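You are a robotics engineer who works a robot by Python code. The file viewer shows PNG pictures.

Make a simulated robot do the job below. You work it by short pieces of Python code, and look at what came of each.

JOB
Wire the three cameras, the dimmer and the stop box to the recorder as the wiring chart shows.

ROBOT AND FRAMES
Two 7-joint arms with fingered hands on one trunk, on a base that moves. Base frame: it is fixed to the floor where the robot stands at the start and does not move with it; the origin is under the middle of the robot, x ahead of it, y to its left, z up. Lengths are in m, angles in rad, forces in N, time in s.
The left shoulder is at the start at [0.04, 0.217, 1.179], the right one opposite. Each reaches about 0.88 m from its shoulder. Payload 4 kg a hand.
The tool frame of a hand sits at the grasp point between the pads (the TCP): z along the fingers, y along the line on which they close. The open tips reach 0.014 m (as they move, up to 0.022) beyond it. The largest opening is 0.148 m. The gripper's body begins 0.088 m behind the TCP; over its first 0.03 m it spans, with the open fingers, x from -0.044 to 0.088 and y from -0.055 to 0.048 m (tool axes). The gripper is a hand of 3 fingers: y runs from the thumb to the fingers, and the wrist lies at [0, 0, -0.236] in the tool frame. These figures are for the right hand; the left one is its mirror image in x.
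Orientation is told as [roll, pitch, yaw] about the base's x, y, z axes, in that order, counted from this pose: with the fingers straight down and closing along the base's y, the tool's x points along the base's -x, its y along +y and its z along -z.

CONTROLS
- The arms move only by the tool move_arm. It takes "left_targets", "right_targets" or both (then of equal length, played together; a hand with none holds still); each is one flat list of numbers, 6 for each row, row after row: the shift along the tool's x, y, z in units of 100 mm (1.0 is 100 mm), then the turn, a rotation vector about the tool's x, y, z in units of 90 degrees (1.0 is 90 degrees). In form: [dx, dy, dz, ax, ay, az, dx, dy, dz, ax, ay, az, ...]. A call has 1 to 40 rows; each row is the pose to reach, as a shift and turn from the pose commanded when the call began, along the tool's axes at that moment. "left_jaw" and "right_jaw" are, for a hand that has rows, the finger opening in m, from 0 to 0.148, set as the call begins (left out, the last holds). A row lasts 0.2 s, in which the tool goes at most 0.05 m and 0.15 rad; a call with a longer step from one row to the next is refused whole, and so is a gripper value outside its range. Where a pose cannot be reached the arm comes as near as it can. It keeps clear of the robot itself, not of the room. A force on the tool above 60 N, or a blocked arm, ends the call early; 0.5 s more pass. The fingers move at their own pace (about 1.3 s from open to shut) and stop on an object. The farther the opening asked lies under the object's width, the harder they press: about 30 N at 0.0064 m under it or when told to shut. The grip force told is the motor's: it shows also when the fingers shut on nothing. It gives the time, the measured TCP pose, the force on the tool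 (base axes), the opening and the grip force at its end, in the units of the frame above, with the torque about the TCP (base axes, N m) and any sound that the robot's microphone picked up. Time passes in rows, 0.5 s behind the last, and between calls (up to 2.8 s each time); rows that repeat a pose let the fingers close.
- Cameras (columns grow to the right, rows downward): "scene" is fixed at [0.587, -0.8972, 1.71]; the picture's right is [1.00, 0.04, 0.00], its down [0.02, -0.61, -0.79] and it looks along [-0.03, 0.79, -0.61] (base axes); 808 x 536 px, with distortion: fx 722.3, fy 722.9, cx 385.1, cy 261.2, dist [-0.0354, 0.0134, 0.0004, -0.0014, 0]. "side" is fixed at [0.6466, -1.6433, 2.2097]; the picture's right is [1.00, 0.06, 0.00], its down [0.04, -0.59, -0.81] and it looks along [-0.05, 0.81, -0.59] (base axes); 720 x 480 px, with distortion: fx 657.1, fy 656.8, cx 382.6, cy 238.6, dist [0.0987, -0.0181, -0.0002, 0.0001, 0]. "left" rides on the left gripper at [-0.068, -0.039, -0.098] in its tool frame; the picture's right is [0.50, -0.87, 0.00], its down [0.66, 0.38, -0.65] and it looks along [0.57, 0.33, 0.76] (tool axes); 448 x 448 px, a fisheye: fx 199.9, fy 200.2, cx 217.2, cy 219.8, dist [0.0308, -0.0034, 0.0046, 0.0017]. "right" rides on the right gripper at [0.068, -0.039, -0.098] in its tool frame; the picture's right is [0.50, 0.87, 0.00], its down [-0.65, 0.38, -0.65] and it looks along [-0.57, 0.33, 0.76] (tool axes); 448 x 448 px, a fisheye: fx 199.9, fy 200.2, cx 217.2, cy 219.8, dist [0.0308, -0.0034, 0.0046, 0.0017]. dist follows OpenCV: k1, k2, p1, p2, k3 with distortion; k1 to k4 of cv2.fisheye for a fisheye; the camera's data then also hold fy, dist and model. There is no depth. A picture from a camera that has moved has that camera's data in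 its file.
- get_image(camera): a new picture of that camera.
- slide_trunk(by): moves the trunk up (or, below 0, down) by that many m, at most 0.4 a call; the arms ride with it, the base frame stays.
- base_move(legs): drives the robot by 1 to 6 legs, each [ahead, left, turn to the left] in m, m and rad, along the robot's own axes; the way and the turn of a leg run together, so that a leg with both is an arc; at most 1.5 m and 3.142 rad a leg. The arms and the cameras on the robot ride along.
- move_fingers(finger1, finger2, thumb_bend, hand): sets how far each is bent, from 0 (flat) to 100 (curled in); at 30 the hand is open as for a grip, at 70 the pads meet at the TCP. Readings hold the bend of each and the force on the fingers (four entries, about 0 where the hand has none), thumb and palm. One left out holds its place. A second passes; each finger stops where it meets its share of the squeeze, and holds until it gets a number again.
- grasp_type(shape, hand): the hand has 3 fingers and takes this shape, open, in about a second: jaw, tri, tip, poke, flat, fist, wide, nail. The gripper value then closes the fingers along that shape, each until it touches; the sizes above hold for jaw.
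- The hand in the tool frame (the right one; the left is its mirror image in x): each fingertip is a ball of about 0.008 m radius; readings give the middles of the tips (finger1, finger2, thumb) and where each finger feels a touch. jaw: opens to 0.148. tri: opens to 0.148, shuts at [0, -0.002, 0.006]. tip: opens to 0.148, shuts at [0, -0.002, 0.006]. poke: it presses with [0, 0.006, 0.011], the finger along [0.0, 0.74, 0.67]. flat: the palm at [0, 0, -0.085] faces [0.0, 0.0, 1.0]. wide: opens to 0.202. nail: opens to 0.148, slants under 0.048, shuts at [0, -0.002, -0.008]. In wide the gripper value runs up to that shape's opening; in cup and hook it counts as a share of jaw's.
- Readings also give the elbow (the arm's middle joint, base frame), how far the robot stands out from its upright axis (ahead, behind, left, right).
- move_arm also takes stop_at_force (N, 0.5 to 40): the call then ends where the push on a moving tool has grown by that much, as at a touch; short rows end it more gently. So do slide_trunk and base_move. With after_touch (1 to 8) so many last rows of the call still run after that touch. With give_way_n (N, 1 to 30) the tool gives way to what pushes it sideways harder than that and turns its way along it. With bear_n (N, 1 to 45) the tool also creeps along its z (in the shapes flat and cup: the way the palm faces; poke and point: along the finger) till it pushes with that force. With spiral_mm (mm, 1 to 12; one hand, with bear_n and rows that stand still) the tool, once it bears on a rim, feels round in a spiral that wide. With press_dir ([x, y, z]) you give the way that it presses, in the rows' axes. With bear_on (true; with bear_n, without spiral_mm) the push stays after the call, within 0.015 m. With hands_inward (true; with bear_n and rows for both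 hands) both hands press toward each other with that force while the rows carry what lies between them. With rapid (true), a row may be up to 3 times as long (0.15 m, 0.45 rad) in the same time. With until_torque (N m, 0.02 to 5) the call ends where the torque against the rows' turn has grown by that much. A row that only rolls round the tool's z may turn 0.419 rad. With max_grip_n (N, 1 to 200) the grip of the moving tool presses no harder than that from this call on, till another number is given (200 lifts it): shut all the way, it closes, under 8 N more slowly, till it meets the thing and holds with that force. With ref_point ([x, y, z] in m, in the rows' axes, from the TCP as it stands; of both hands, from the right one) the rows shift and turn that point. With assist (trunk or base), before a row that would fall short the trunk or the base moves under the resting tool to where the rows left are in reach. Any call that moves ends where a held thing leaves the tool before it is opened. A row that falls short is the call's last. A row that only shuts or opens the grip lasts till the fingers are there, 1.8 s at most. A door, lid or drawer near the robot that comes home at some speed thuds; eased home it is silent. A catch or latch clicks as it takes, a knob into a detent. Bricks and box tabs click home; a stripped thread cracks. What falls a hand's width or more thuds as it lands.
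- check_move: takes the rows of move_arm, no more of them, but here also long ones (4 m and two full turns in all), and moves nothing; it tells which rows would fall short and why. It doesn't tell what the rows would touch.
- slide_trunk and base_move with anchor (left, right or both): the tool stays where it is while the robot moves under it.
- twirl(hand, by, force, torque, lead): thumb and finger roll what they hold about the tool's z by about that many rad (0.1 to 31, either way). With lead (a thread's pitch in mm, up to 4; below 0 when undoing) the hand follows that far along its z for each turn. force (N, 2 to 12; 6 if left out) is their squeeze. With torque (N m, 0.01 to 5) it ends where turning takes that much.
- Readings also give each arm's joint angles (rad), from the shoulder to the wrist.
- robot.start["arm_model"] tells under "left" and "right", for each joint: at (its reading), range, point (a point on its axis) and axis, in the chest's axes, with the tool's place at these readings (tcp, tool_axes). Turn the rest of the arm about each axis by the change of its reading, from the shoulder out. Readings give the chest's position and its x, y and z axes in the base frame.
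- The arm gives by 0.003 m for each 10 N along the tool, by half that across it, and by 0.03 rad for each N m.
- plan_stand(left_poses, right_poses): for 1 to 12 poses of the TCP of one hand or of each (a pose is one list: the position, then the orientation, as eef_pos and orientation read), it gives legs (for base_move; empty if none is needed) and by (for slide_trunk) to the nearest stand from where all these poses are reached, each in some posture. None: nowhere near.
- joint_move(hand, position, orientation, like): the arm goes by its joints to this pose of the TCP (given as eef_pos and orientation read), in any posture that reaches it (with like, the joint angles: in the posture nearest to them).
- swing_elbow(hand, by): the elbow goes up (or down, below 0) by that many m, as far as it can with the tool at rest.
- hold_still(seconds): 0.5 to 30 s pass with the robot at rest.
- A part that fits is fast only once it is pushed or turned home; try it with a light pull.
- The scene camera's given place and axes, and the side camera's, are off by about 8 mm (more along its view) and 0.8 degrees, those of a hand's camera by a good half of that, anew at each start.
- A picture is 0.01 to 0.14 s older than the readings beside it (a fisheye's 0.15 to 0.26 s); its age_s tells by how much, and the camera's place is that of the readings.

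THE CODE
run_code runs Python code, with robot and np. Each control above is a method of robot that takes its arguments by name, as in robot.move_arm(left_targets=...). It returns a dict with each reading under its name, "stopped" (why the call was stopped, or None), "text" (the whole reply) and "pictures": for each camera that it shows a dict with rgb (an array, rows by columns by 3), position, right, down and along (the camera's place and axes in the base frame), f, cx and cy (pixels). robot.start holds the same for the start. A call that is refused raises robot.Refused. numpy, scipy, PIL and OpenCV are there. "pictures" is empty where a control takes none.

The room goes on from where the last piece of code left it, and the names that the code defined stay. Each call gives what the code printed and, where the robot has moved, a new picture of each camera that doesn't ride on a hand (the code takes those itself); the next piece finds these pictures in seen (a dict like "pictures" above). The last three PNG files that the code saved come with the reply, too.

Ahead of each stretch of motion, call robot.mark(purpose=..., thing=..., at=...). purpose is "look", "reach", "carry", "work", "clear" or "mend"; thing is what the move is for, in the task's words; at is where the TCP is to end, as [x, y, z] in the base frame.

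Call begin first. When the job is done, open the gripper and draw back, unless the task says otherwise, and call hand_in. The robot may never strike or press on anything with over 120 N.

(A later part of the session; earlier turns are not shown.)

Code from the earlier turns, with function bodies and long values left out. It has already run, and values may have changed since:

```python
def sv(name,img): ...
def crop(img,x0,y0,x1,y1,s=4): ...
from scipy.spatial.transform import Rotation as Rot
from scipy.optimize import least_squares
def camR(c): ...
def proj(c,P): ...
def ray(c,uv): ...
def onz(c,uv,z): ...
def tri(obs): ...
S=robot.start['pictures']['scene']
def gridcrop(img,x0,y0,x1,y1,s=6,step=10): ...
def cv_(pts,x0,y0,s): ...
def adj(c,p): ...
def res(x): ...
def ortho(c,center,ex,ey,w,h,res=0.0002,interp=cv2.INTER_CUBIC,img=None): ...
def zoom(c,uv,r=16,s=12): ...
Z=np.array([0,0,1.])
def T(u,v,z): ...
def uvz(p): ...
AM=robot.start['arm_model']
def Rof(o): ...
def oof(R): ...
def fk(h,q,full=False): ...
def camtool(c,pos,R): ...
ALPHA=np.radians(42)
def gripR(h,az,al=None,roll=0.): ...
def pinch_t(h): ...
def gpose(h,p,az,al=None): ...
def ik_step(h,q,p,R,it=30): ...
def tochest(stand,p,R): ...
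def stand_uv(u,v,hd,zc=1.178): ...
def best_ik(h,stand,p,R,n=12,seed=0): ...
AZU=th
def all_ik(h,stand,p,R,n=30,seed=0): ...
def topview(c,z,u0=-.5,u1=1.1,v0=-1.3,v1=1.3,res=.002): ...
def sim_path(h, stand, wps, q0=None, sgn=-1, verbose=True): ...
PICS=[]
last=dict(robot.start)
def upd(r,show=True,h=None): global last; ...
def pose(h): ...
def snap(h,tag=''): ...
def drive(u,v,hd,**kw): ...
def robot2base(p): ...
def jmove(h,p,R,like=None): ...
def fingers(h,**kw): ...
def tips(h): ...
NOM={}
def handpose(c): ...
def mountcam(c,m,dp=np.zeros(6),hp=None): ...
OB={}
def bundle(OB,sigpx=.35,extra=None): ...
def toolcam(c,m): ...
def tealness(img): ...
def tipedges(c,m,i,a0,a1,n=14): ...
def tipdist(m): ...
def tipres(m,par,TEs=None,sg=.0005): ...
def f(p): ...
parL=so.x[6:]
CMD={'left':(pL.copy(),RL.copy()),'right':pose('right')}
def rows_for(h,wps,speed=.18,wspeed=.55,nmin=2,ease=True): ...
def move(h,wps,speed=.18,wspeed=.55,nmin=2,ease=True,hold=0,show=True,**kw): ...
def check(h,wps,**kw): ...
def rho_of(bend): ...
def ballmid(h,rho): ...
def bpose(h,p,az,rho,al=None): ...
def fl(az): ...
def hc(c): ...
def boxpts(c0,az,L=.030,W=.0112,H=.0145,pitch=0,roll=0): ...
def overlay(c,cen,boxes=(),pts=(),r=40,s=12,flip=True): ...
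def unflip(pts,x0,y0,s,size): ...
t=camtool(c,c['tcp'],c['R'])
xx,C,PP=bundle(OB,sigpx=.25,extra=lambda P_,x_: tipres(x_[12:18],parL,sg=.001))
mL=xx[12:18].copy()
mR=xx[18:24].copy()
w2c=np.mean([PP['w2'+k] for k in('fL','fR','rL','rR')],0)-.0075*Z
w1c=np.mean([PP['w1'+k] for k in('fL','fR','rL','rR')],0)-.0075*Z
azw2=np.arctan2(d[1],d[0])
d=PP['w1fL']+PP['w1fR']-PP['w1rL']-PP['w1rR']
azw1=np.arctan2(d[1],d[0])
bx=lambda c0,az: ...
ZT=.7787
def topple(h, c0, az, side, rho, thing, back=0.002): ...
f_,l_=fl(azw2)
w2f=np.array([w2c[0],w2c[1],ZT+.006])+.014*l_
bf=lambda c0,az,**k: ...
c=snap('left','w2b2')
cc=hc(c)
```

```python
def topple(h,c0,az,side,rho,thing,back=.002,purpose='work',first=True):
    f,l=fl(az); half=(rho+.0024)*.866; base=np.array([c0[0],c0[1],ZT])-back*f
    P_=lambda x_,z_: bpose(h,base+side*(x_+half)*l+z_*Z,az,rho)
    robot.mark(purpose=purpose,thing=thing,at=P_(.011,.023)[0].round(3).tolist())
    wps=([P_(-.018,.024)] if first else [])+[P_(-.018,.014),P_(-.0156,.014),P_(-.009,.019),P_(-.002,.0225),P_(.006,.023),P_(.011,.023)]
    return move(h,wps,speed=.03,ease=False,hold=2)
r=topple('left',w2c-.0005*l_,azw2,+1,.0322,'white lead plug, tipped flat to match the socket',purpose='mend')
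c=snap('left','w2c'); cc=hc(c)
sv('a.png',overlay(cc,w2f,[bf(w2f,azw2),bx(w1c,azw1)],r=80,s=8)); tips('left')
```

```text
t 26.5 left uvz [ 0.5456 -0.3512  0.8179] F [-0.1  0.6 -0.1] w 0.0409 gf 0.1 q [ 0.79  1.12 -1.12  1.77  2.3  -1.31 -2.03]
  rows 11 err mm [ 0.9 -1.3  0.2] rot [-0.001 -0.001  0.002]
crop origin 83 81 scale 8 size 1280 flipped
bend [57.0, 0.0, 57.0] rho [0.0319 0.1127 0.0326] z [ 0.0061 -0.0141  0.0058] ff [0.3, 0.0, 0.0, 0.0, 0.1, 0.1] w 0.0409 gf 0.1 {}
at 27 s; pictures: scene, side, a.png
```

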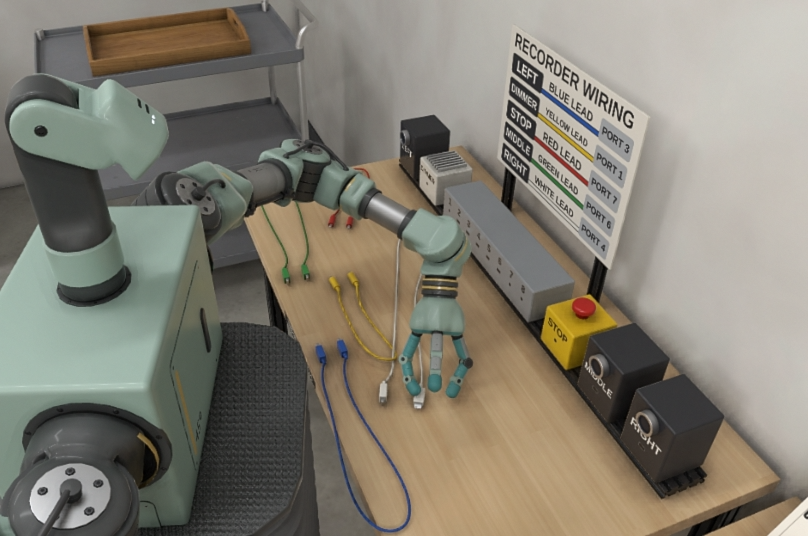

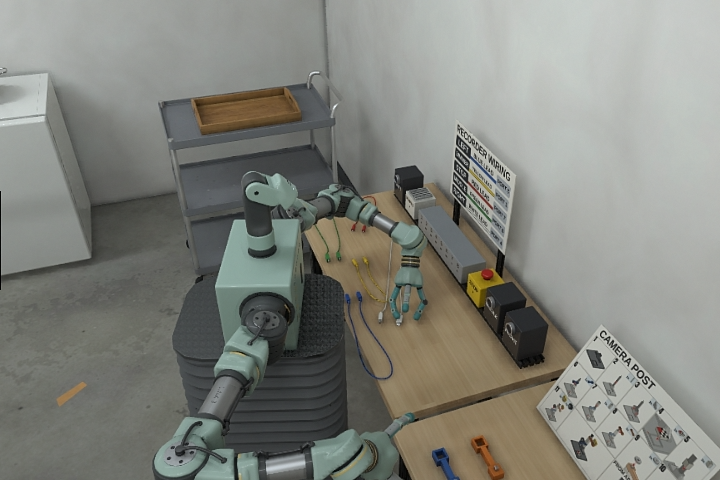

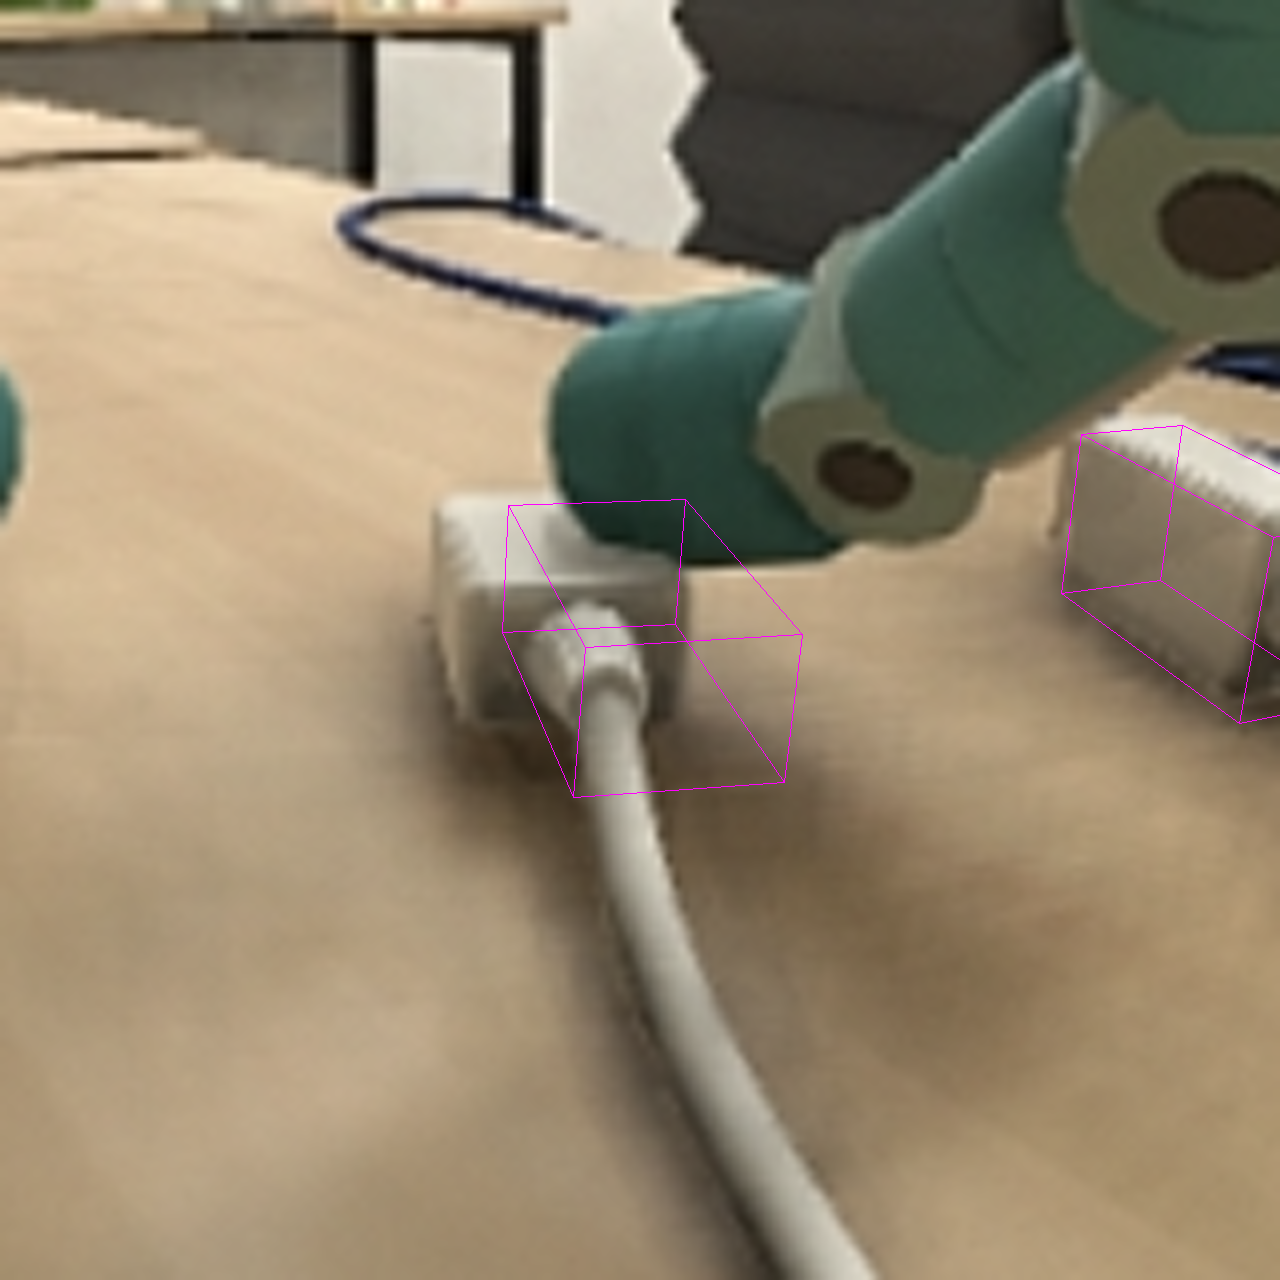

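```python
w2cc=cc
sv('a.png',gridcrop(seen['scene']['rgb'],365,330,465,425,12,5))
sv('b.png',crop(c['rgb'],0,0,448,448,3)[::-1,::-1].copy())
sv('c.png',gridcrop(seen['side']['rgb'],365,280,435,340,14,5))
```

```text
at 27 s; pictures: a.png, b.png, c.png
```

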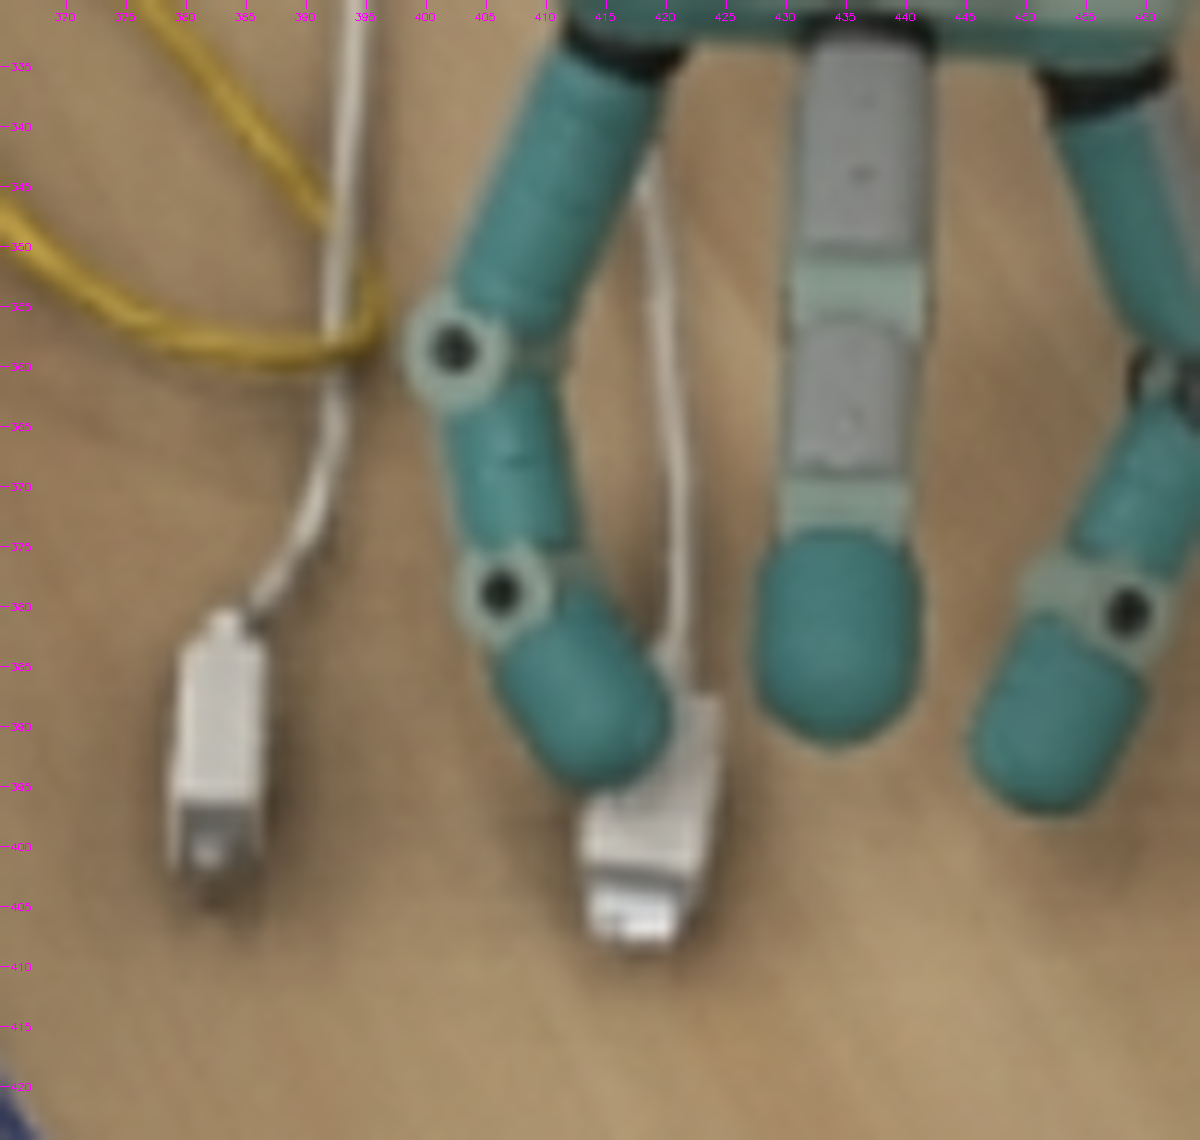

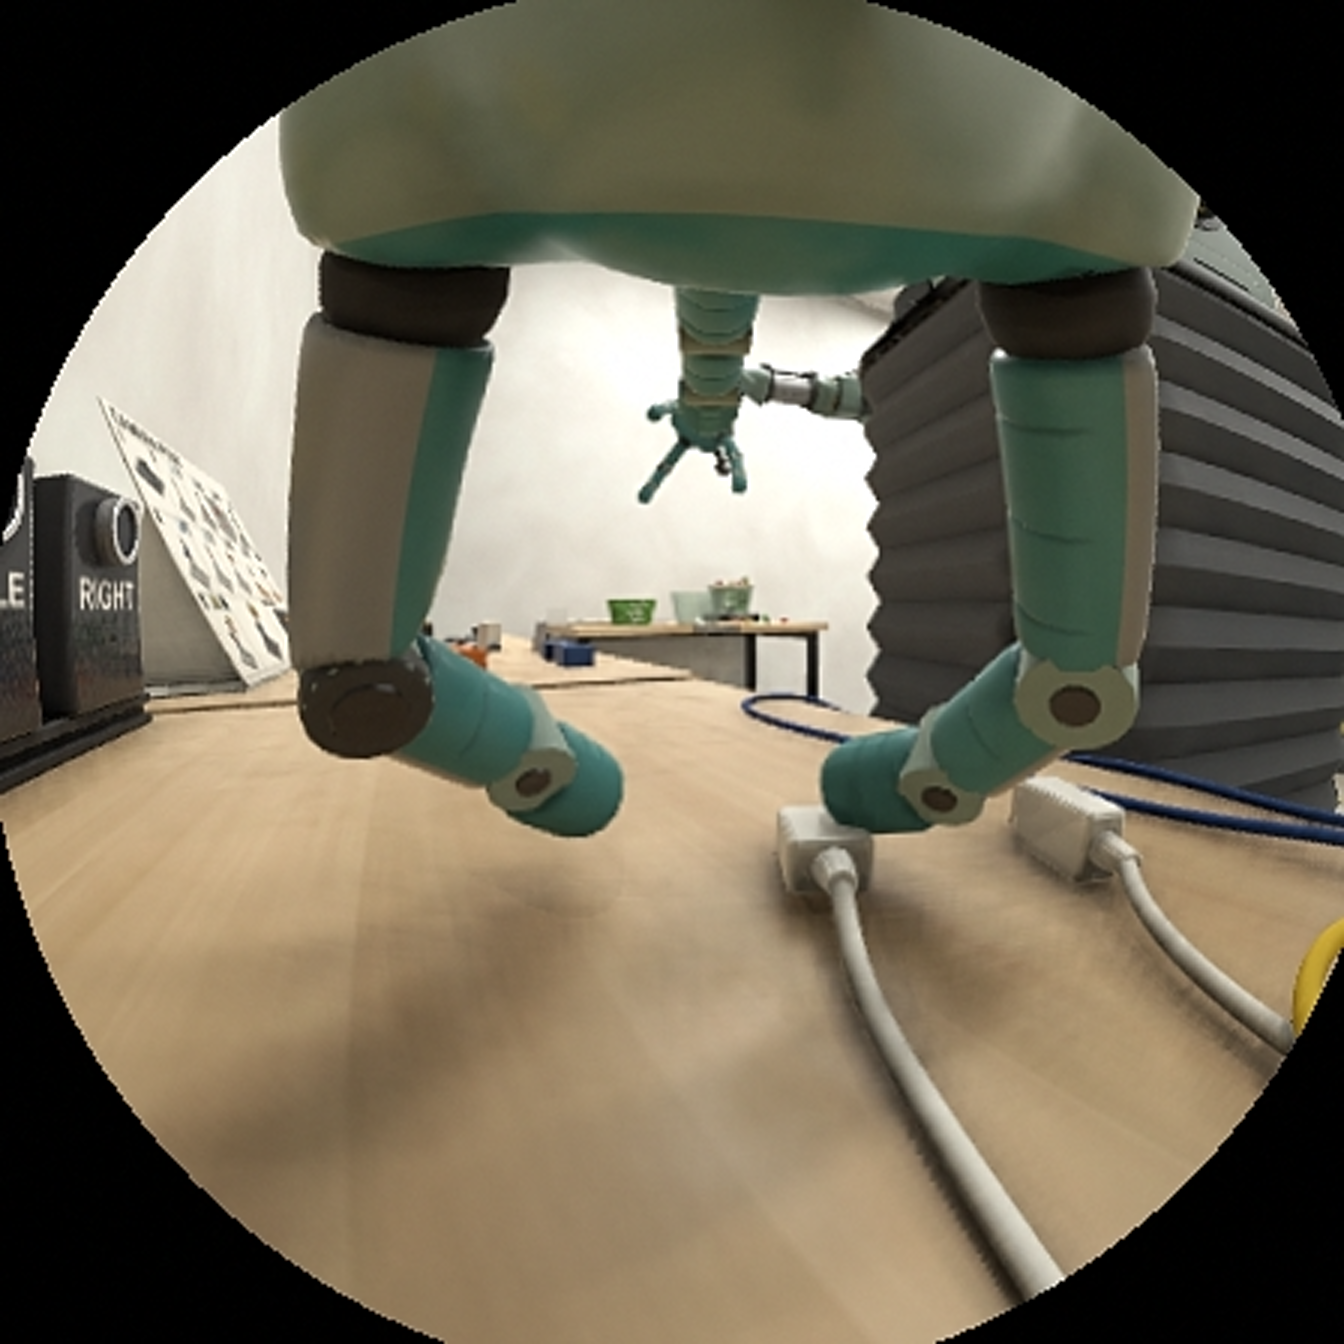

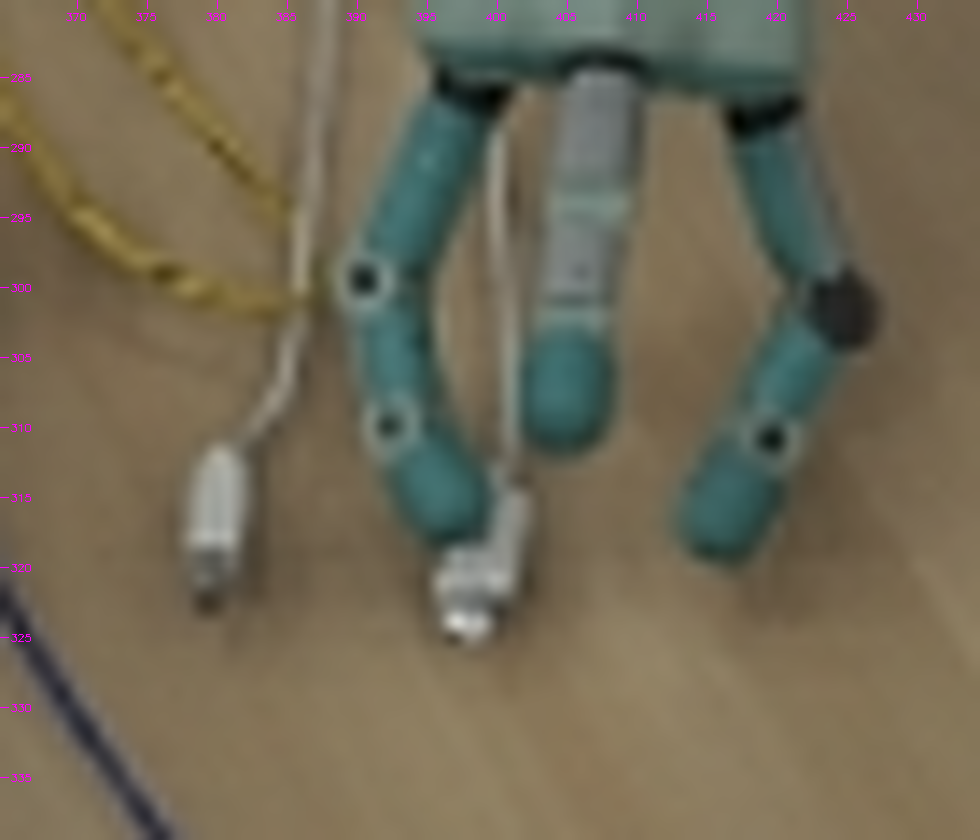

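```python
def plugR(az,pitch,roll):
    f,l=fl(az); return np.c_[f,l,Z]@Rot.from_euler('YX',[-pitch,roll]).as_matrix()
def corner(code,W=.016,H=.012,rr=.0004):
    return np.array([(.015-rr)*(1 if code[0]=='f' else -1),(W/2-rr)*(1 if code[1]=='L' else -1),(H/2-rr)*(1 if code[2]=='t' else -1)])
def fitbox(obs,x0,W=.016,H=.012,prior=None):
    def f(p):
        R=plugR(*p[3:6]); r=[]
        for cam,o in obs:
            r.append(((proj(cam,[p[:3]+R@corner(k,W,H) for k in o])-np.array(list(o.values())))/.35).ravel())
        if prior is not None: r.append((p-x0)/prior)
        return np.concatenate(r)
    so=least_squares(f,x0,x_scale=[.001]*3+[.05]*3); p=so.x
    sd=np.sqrt(np.diag(np.linalg.inv(so.jac.T@so.jac)))
    print('centre',uvz(p[:3]),'az',np.degrees(p[3]-AZU).round(1),'pitch',np.degrees(p[4]).round(1),'roll',np.degrees(p[5]).round(1),'rms',np.sqrt(np.mean(so.fun**2)).round(2),'sd',(sd[:3]*1000).round(1),np.degrees(sd[3:]).round(1))
    return p
def boxof(p,W=.016,H=.012,L=.030,off=0):
    R=plugR(*p[3:6]); return np.array([p[:3]+R@[a*L/2+off,b*W/2,c_*H/2] for a in(-1,1) for b in(-1,1) for c_ in(-1,1)])
def tongue(p): return boxof(p,.012,.0045,.009,.0195)
Sn=dict(C['S'],rgb=seen['scene']['rgb'])
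p=fitbox([(w2cc,unflip(dict(fLt=(437,497),rLt=(465,585),rRt=(686,580),rLb=(462,725),rRb=(680,722)),83,81,8,1280)),(Sn,cv_(dict(rLt=(722,695),fLt=(697,872),fRt=(580,866)),365,330,12))],np.r_[w2f,azw2,0,0])
sv('a.png',np.hstack([overlay(w2cc,p[:3],[boxof(p),tongue(p)],r=30,s=12),overlay(Sn,p[:3],[boxof(p),tongue(p)],r=20,s=18,flip=False)]))
print('rel to start: fwd,left',(p[:3]-w2c)@f_,(p[:3]-w2c)@l_)
pw2=p
```

```text
centre [ 0.5284 -0.3377  0.7866] az -121.7 pitch -7.0 roll -0.3 rms 2.48 sd [0.1 0.3 0.2] [0.5 0.6 0.7]
crop origin 144 135 scale 12 size 720 flipped
crop origin 400 377 scale 18 size 720 
rel to start: fwd,left 0.0034058557564326233 0.02049289278895025
at 27 s; pictures: a.png
```

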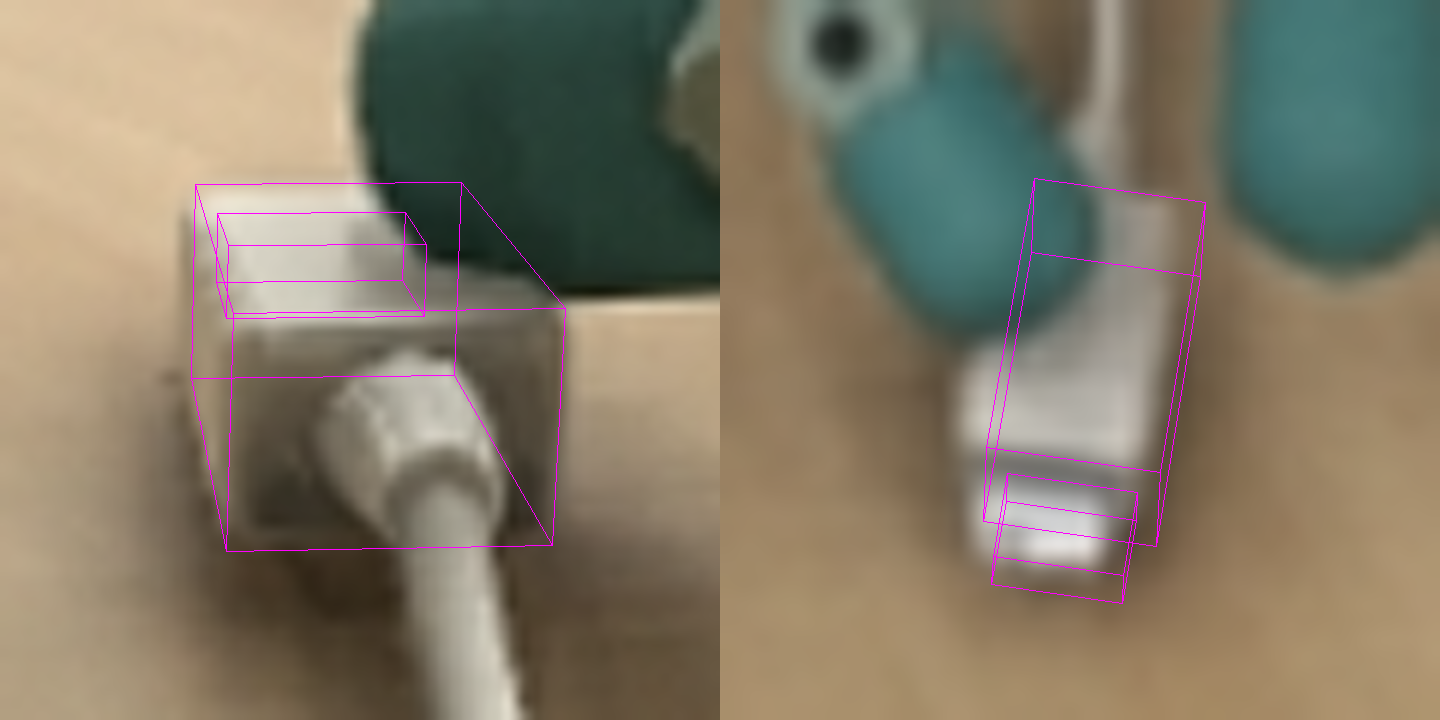

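```python
def cmdcam(c,hp=None):
    h=c['hand']; return mountcam(c,mL if h=='left' else mR,hp=hp or c.get('cmd') or CMD[h])
_snap=snap
def snap(h,tag=''):
    c=_snap(h,tag)
    if h in CMD: c['cmd']=(CMD[h][0].copy(),CMD[h][1].copy())
    return c
def topose(p,c_from,c_to):
    # carry a plug pose measured with camera c_from over to the frame of camera c_to (same picture)
    A=camR(c_to).T@np.linalg.inv(camR(c_from).T); q=p.copy(); q[:3]=c_to['position']+A@(p[:3]-c_from['position'])
    e=Rot.from_matrix(A@plugR(*p[3:6])).as_euler('ZYX'); q[3:6]=[e[0],-e[1],e[2]]; return q
pw2=topose(pw2,w2cc,cmdcam(c)); print(uvz(pw2[:3]),np.degrees(pw2[3:]-[AZU,0,0]))
az=pw2[3]; f_,l_=fl(az); rho=.0322; half=(rho+.0024)*.866
g=pw2[:3]*[1,1,0]-.003*f_
now=CMD['left'][0]+CMD['left'][1]@ballmid('left',rho); print('finger1 now: left',(now-g)@l_-half,'fwd',(now-g)@f_,'h',now[2]-ZT)
AL=np.radians(36)
P_=lambda x_,z_,s=1: bpose('left',g+(x_+half)*l_+(ZT+z_)*Z,azw2+(az-azw2)*s,rho,ALPHA+(AL-ALPHA)*s)
robot.mark(purpose='reach',thing='white lead plug',at=P_(-.0225,.013)[0].round(3).tolist())
move('left',[P_(-.016,.022,.4),P_(-.021,.017,.8),P_(-.0225,.013)],speed=.03,wspeed=.2,hold=2)
c=snap('left','w2d'); cc=cmdcam(c)
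sv('a.png',overlay(cc,pw2[:3],[boxof(pw2)],r=70,s=8)); tips('left')
```

```text
[ 0.5278 -0.3363  0.7859] [-121.8121   -7.0491   -0.2439]
finger1 now: left -0.009263720288408415 fwd -0.0032397847716775616 h 0.02300000000000002
t 27.8 left uvz [ 0.5304 -0.3458  0.8078] F [ 0.7 -0.6  0.3] w 0.0409 gf 0.0 q [ 0.82  1.11 -1.16  1.84  2.18 -1.36 -1.96]
  rows 6 err mm [0.2 0.8 1.1] rot [ 0.    -0.    -0.002]
crop origin 124 110 scale 8 size 1120 flipped
bend [57.0, 0.0, 57.0] rho [0.0319 0.1127 0.0326] z [ 0.0061 -0.0141  0.0058] ff [0.1, 0.1, 0.1, 0.0, 0.0, 0.1] w 0.0409 gf 0.0 {}
at 28 s; pictures: scene, side, a.png
```

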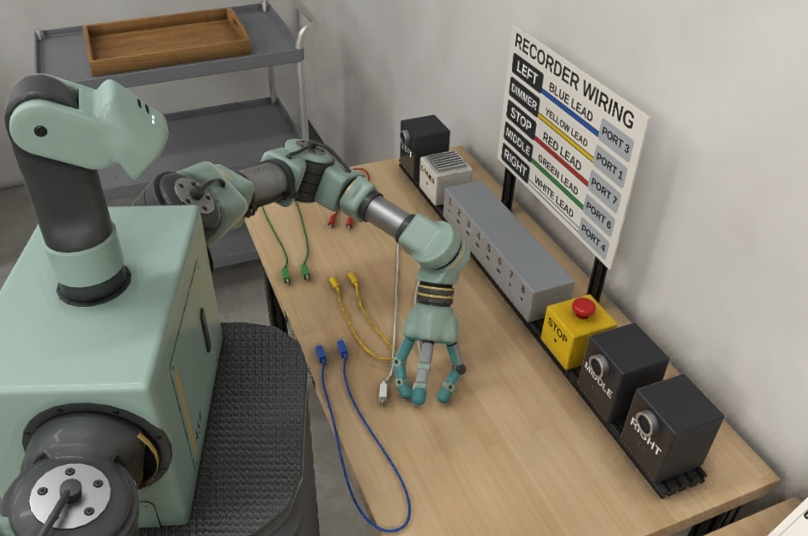

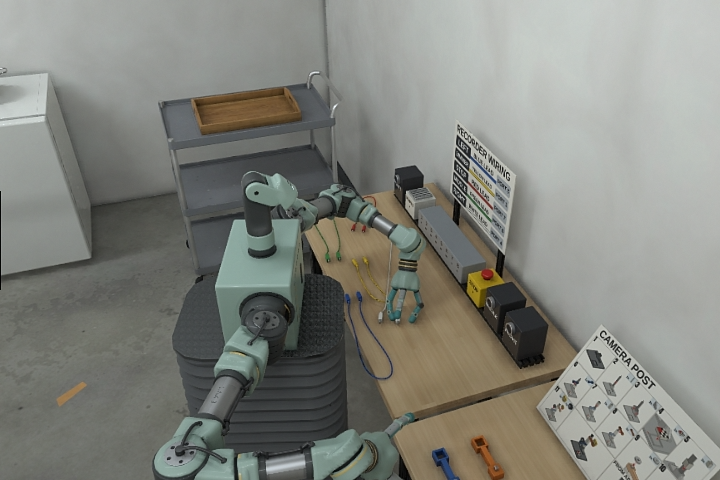

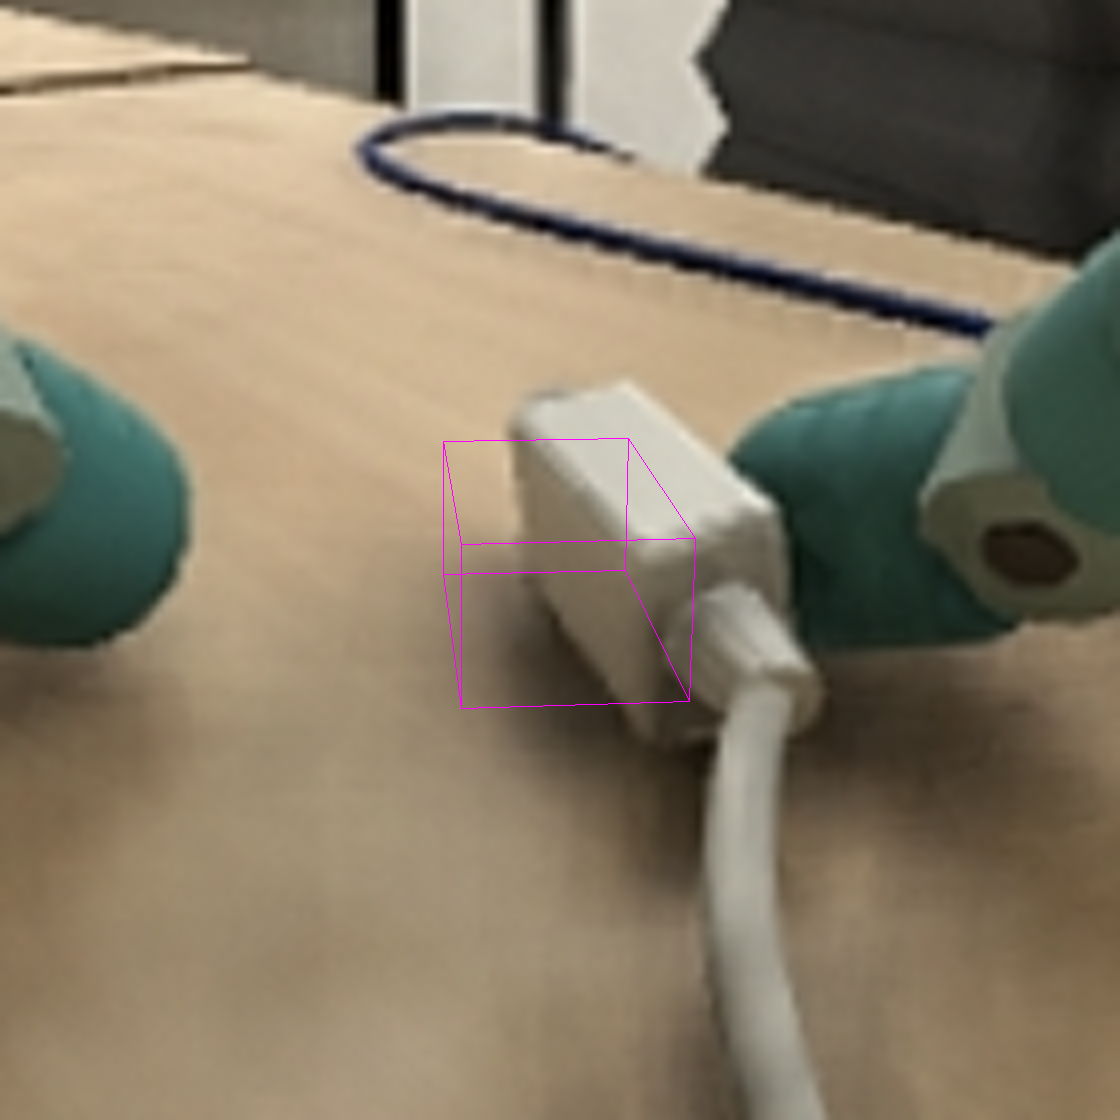

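```python
FDIR={'left':dict(f1=np.array([-np.sqrt(3)/2,.5,0]),f2=np.array([np.sqrt(3)/2,.5,0]),th=np.array([0,-1.,0])),
      'right':dict(f1=np.array([np.sqrt(3)/2,.5,0]),f2=np.array([-np.sqrt(3)/2,.5,0]),th=np.array([0,-1.,0]))}
def gR(h,third,az,al,roll=0.):
    # roll>0: the top of the hand leans to the right (seen along the plug)
    e=FDIR[h][third]; f,l=fl(az); eb=np.cos(al)*f+np.sin(al)*Z; zb=np.sin(al)*f-np.cos(al)*Z
    return Rot.from_rotvec(f*roll).as_matrix()@np.c_[eb,np.cross(zb,eb),zb]@np.c_[e,np.cross(Z,e),Z].T
def gP(h,third,p,az,al,roll=0.,rho=.0156):
    R=gR(h,third,az,al,roll); return np.array(p)-R@(-FDIR[h][third]*(rho+.0024)/2+.006*Z),R
def simw(h,third,stand,wps,q0=None,sgn=-1):
    pz=lambda w: gP(h,third,T(*w[:3]),AZU+np.radians(w[3]),np.radians(w[4]),np.radians(w[5]))
    if q0 is None:
        o=[a for a in all_ik(h,stand,*pz(wps[0]),n=14) if a[1][5]*sgn>0]
        if not o: print('no start'); return
        q0=o[0][1]
    q=q0; rg=np.array(AM[h]['range']); print('   ',np.round(q,2))
    for a,b in zip(wps[:-1],wps[1:]):
        worst=0; mm=9; m6=9
        for s in np.linspace(0,1,16)[1:]:
            w=np.array(a)*(1-s)+np.array(b)*s
            q,e=ik_step(h,q,*tochest(stand,*pz(w)),20); worst=max(worst,e); mm=min(mm,np.min(np.minimum(q-rg[:,0],rg[:,1]-q))); m6=min(m6,abs(q[5]))
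        t,Rt,pts,axs=fk(h,q,True)
        print('   ',q.round(2),'worst %.4f margin %.2f min|q6| %.2f'%(worst,mm,m6),'elbow z %.2f'%(pts[3][2]+stand[3]),'axis6 z %.2f'%axs[5][2])
b=last['robot x, y, heading']
W=[(.52,-.33,.79,-115,50,12),(.68,-.1,.86,0,50,-78),(.756,-.048,.832,0,50,-78),(.476,-.3,.79,-115,50,12),(.68,-.5,.86,0,50,-78),(.756,-.581,.832,0,50,-78)]
for zc in(1.178,1.08):
  for sgn in(-1,1):
    print(zc,sgn); simw('left','f1',(b[0],b[1],b[2],zc),W,sgn=sgn)
```

```text
1.178 -1
    [ 0.49  1.22 -0.98  1.8   2.38 -1.03 -0.42]
    [-0.39  0.88  0.36  1.43  2.74 -0.8   0.97] worst 0.0001 margin 0.03 min|q6| 0.80 elbow z 0.96 axis6 z 0.92
    [ 0.18  0.79  0.43  0.76  2.5  -1.36  1.13] worst 0.0000 margin 0.14 min|q6| 0.84 elbow z 0.94 axis6 z 0.90
    [-0.13  0.65  0.23  1.92  2.28 -2.05  0.19] worst 0.0000 margin 0.38 min|q6| 1.47 elbow z 0.89 axis6 z 0.69
    [ 0.08 -0.17  0.25  1.9   1.05 -0.96  1.81] worst 0.0000 margin 0.24 min|q6| 0.96 elbow z 0.82 axis6 z 0.59
    [ 0.31 -0.15  0.12  1.46  0.96 -0.65  1.65] worst 0.0002 margin 0.24 min|q6| 0.65 elbow z 0.84 axis6 z 0.68
1.178 1
    [ 0.62  1.24 -1.16  1.8  -1.22  0.96  2.14]
    [ 0.29  1.47 -1.24  1.43  0.76  1.03  2.5 ] worst 0.0001 margin 0.23 min|q6| 0.93 elbow z 1.12 axis6 z 0.03
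    [ 0.66  1.21 -1.57  0.76  0.47  1.28  2.83] worst 0.0002 margin 0.17 min|q6| 1.04 elbow z 1.05 axis6 z -0.25
    [ 0.88  1.38 -1.6   1.92 -0.98  0.77  1.99] worst 0.0001 margin 0.21 min|q6| 0.77 elbow z 1.12 axis6 z -0.32
    [ 0.11  0.4  -0.34  1.9   0.32 -0.49  2.8 ] worst 0.0002 margin 0.03 min|q6| 0.01 elbow z 0.84 axis6 z -0.22
    [ 0.36  0.21 -0.41  1.46  0.34 -0.33  2.62] worst 0.0001 margin 0.21 min|q6| 0.33 elbow z 0.85 axis6 z -0.07
1.08 -1
    [ 0.62  1.35 -0.92  1.97  2.45 -1.11 -0.19]
    [ 2.66  2.22 -2.53  1.66  2.45 -0.78  1.4 ] worst 0.0766 margin 0.02 min|q6| 0.78 elbow z 0.89 axis6 z 0.81
    [ 2.95  2.22 -2.55  1.16  2.48 -1.14  1.37] worst 0.0720 margin 0.02 min|q6| 0.80 elbow z 0.87 axis6 z 0.85
    [ 1.67  1.51 -2.16  2.09  2.57 -0.9  -0.48] worst 0.1454 margin 0.02 min|q6| 0.90 elbow z 1.07 axis6 z 0.96
    [ 1.38  0.88 -2.03  2.14  2.25  1.21  0.97] worst 0.0002 margin 0.35 min|q6| 0.08 elbow z 1.02 axis6 z 0.92
    [ 1.35  0.62 -1.97  1.72  2.34  1.03  1.13] worst 0.0001 margin 0.40 min|q6| 1.03 elbow z 1.00 axis6 z 0.90
1.08 1
    [ 1.49  1.37 -1.95  1.98 -1.01  0.9   2.22]
    [ 0.55  1.69 -1.37  1.66  0.81  0.89  2.61] worst 0.0225 margin 0.02 min|q6| 0.86 elbow z 1.10 axis6 z -0.06
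    [ 0.72  1.46 -1.42  1.13  0.43  1.02  2.98] worst 0.0001 margin 0.02 min|q6| 0.89 elbow z 1.03 axis6 z -0.36
    [ 1.16  1.52 -1.63  2.09 -1.09  0.93  2.21] worst 0.0002 margin 0.02 min|q6| 0.93 elbow z 1.06 axis6 z -0.35
    [ 0.22  0.41 -0.28  2.14  0.51 -0.88  2.92] worst 0.0445 margin 0.02 min|q6| 0.06 elbow z 0.76 axis6 z -0.32
    [ 0.42  0.2  -0.33  1.72  0.46 -0.71  2.7 ] worst 0.0002 margin 0.10 min|q6| 0.71 elbow z 0.76 axis6 z -0.14
at 28 s; pictures: none, as the robot has not moved
```

```python
def wrist_family(h,stand,p,R,nsw=24):
    # all postures over the elbow circle, by numeric continuation from random seeds
    rng=np.random.default_rng(1); rg=np.array(AM[h]['range']); pc,Rc_=tochest(stand,p,R); out=[]
    for i in range(nsw):
        q=np.array([1.2,1.,-1.5,1.6,0,0,0.]); q[4:]=rng.uniform(-2.6,2.6,3); q[:4]+=rng.normal(0,.35,4)
        q,e=ik_step(h,q,pc,Rc_,50)
        if e<1e-3:
            t,Rt,pts,axs=fk(h,q,True); out.append((np.min(np.minimum(q-rg[:,0],rg[:,1]-q)),pts[3][2]+stand[3],axs[5][2],q))
    return out
import time; t0=time.time()
for third,roll in(('f1',-78),('th',78)):
  for dv in(-.45,-.3,-.15,0):
    stand=stand_uv(.10,dv,.1,1.178)
    o=wrist_family('left',stand,*gP('left',third,T(.756,0,.832),AZU,np.radians(50),np.radians(roll)))
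    for sgn in(1,-1):
        oo=sorted([a for a in o if a[3][5]*sgn>0 and a[1]>.98],key=lambda a:-a[0])
        if oo: print(third,roll,'base dv',dv,'margin %.2f elbow %.2f ax6z %.2f'%oo[0][:3],oo[0][3].round(2))
print(time.time()-t0)
```

```text
f1 -78 base dv -0.45 margin 0.19 elbow 1.03 ax6z -0.23 [ 0.79  1.08 -2.14  0.42  0.71  1.64  2.81]
f1 -78 base dv -0.45 margin 0.38 elbow 1.02 ax6z 0.90 [ 0.64  1.1  -1.6   0.42 -1.91 -1.53  0.67]
f1 -78 base dv -0.3 margin 0.53 elbow 1.09 ax6z 0.05 [ 0.96  1.24 -1.92  1.26  0.91  1.01  2.48]
f1 -78 base dv -0.3 margin 0.94 elbow 1.07 ax6z 0.55 [ 0.65  1.26 -1.47  1.26 -1.93 -0.88 -0.08]
f1 -78 base dv -0.15 margin 0.85 elbow 1.06 ax6z 0.46 [ 0.9   1.11 -1.72  1.56  1.41  0.73  1.97]
f1 -78 base dv -0.15 margin 0.96 elbow 1.02 ax6z -0.05 [ 0.53  1.09 -1.17  1.56 -1.61 -0.48 -0.82]
f1 -78 base dv 0 margin 0.90 elbow 1.00 ax6z 0.83 [ 0.81  0.84 -1.49  1.62  1.93  0.66  1.35]
f1 -78 base dv 0 margin 0.90 elbow 1.00 ax6z -0.51 [ 0.84  0.84 -1.54  1.62 -0.86 -0.69 -1.42]
th 78 base dv -0.45 margin 0.69 elbow 1.00 ax6z 0.92 [ 0.47  1.05 -1.07  1.58  2.17  1.76  0.08]
th 78 base dv -0.45 margin 0.94 elbow 1.05 ax6z -0.20 [ 0.81  1.09 -1.58  1.58  0.32 -1.86 -1.73]
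th 78 base dv -0.3 margin 0.54 elbow 1.01 ax6z 0.89 [ 0.92  0.81 -1.65  1.61  2.08  2.32 -0.12]
th 78 base dv -0.3 margin 0.55 elbow 1.01 ax6z -0.09 [ 0.89  0.81 -1.6   1.61  0.61 -2.31 -1.59]
th 78 base dv -0.15 margin 0.24 elbow 0.99 ax6z 0.78 [ 0.97  0.45 -1.65  1.41  1.9   2.62 -0.42]
th 78 base dv -0.15 margin 0.25 elbow 1.04 ax6z 0.30 [ 1.18  0.4  -2.02  1.41  1.26 -2.61 -1.13]
th 78 base dv 0 margin 0.40 elbow 1.00 ax6z 0.87 [ 1.09  0.01 -1.84  0.92  2.29  2.46 -0.21]
th 78 base dv 0 margin 0.41 elbow 0.98 ax6z -0.07 [ 1.    0.02 -1.62  0.92  0.8  -2.46 -1.57]
5.436109781265259
at 28 s; pictures: none, as the robot has not moved
```

```python
Wa=[(.53,-.31,.93,-116,50,12),(.52,-.325,.792,-116,52,12),(.56,-.28,.87,-100,52,0),(.68,-.07,.85,0,52,-78),(.756,-.048,.832,0,52,-78)]
for s_ in [(.088,-.453,.078,1.178),(.10,-.36,.078,1.178),(.10,-.30,.078,1.178),(.10,-.30,.078,1.23),(.10,-.33,-.1,1.178)]:
    print(s_); simw('left','f1',stand_uv(*s_),Wa,q0=ik_step('left',[1.1,1.3,-1.5,1.8,-1.2,1.,2.1],*tochest(stand_uv(*s_),*gP('left','f1',T(.53,-.31,.93),AZU+np.radians(-116),np.radians(50),np.radians(12))),100)[0])
```

```text
(0.088, -0.453, 0.078, 1.178)
    [ 1.2   1.43 -1.47  1.95 -1.13  1.15  2.24]
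    [ 0.91  1.26 -1.54  1.76 -0.98  0.91  1.96] worst 0.0002 margin 0.57 min|q6| 0.91 elbow z 1.10 axis6 z -0.34
    [ 1.08  1.41 -1.52  1.77 -0.99  1.05  2.32] worst 0.0001 margin 0.68 min|q6| 0.92 elbow z 1.14 axis6 z -0.35
    [ 0.62  1.45 -1.69  1.33  0.79  1.18  2.45] worst 0.0001 margin 0.30 min|q6| 1.01 elbow z 1.12 axis6 z 0.06
    [ 0.77  1.22 -1.8   0.83  0.66  1.29  2.73] worst 0.0002 margin 0.27 min|q6| 1.18 elbow z 1.07 axis6 z -0.17
(0.1, -0.36, 0.078, 1.178)
    [ 1.26  1.25 -1.51  2.07 -1.26  0.94  2.62]
    [ 0.94  1.1  -1.54  1.86 -1.18  0.73  2.36] worst 0.0002 margin 0.39 min|q6| 0.73 elbow z 1.07 axis6 z -0.39
    [ 1.19  1.26 -1.63  1.92 -1.1   0.8   2.69] worst 0.0002 margin 0.31 min|q6| 0.73 elbow z 1.13 axis6 z -0.37
    [ 0.62  1.44 -1.62  1.65  1.07  0.98  2.16] worst 0.0002 margin 0.08 min|q6| 0.63 elbow z 1.12 axis6 z 0.32
    [ 0.74  1.29 -1.65  1.28  0.89  0.96  2.48] worst 0.0001 margin 0.52 min|q6| 0.95 elbow z 1.08 axis6 z 0.04
(0.1, -0.3, 0.078, 1.178)
    [ 1.33  1.1  -1.59  2.07 -1.35  0.83  2.84]
    [ 1.01  0.97 -1.6   1.86 -1.29  0.64  2.58] worst 0.0002 margin 0.17 min|q6| 0.64 elbow z 1.06 axis6 z -0.37
    [ 1.41  1.11 -1.9   1.95 -1.05  0.59  2.85] worst 0.0002 margin 0.15 min|q6| 0.59 elbow z 1.14 axis6 z -0.36
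    [ 0.45  1.38 -1.37  1.78  1.27  0.84  1.95] worst 0.0002 margin 0.03 min|q6| 0.42 elbow z 1.09 axis6 z 0.48
    [ 0.61  1.26 -1.42  1.43  1.03  0.77  2.34] worst 0.0001 margin 0.66 min|q6| 0.77 elbow z 1.07 axis6 z 0.16
(0.1, -0.3, 0.078, 1.23)
    [ 1.23  1.07 -1.62  2.01 -1.35  0.75  2.76]
    [ 0.88  0.9  -1.55  1.73 -1.24  0.64  2.42] worst 0.0002 margin 0.26 min|q6| 0.64 elbow z 1.07 axis6 z -0.39
    [ 1.2   1.08 -1.77  1.85 -1.08  0.59  2.76] worst 0.0002 margin 0.24 min|q6| 0.59 elbow z 1.15 axis6 z -0.37
    [ 0.01  1.2  -0.83  1.61  1.02  0.7   2.14] worst 0.0001 margin 0.13 min|q6| 0.46 elbow z 1.08 axis6 z 0.33
    [ 0.37  1.11 -1.12  1.24  0.76  0.77  2.49] worst 0.0002 margin 0.51 min|q6| 0.70 elbow z 1.06 axis6 z 0.03
(0.1, -0.33, -0.1, 1.178)
    [ 1.22  1.44 -1.53  2.2  -1.27  0.79  2.74]
    [ 0.88  1.26 -1.57  1.98 -1.1   0.51  2.42] worst 0.0002 margin 0.28 min|q6| 0.51 elbow z 1.09 axis6 z -0.39
    [ 1.18  1.45 -1.69  2.05 -1.05  0.62  2.75] worst 0.0002 margin 0.25 min|q6| 0.52 elbow z 1.15 axis6 z -0.37
    [ 0.9   1.55 -2.14  1.76  1.17  1.29  1.92] worst 0.0002 margin 0.11 min|q6| 0.53 elbow z 1.15 axis6 z 0.50
    [ 0.87  1.43 -2.05  1.42  1.12  1.23  2.2 ] worst 0.0001 margin 0.43 min|q6| 1.23 elbow z 1.12 axis6 z 0.28
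at 28 s; pictures: none, as the robot has not moved
```

```python
p,R=CMD['left']; up=(p+[0,0,.15],R)
robot.mark(purpose='mend',thing='white lead plug',at=up[0].round(3).tolist())
move('left',[(p-.003*l_+[0,0,.02],R),up],speed=.16)
r=fingers('left',finger1=85,finger2=60,thumb_bend=60); print(last['left_fingertips'])
c=snap('left','curl'); sv('l.png',crop(c['rgb'],0,0,448,448,3))
sv('a.png',gridcrop(robot.get_image(camera='scene')['pictures']['scene']['rgb'],360,220,480,420,7))
```

```text
t 29.4 left uvz [ 0.53   -0.347   0.9563] F [ 0.   0.  -0.1] w 0.0403 gf 0.0 q [ 1.12  1.2  -1.11  2.    2.47 -1.62 -1.64]
  rows 5 err mm [-0.2 -0.4 -0.4] rot [-0.    -0.002 -0.001]
bend [85.0, 54.0, 60.0] rho [0.0133 0.0356 0.0271] z [-0.0175  0.0094  0.0053] ff [0.1, 0.0, 0.1, 0.0, 0.0, 0.0] w 0.0176 gf 0.0 {}
[[0.0116, -0.0065, -0.0175], [0.0311, 0.0174, 0.0094], [0.0001, -0.0271, 0.0053]]
at 31 s; pictures: scene, side, l.png, a.png
```

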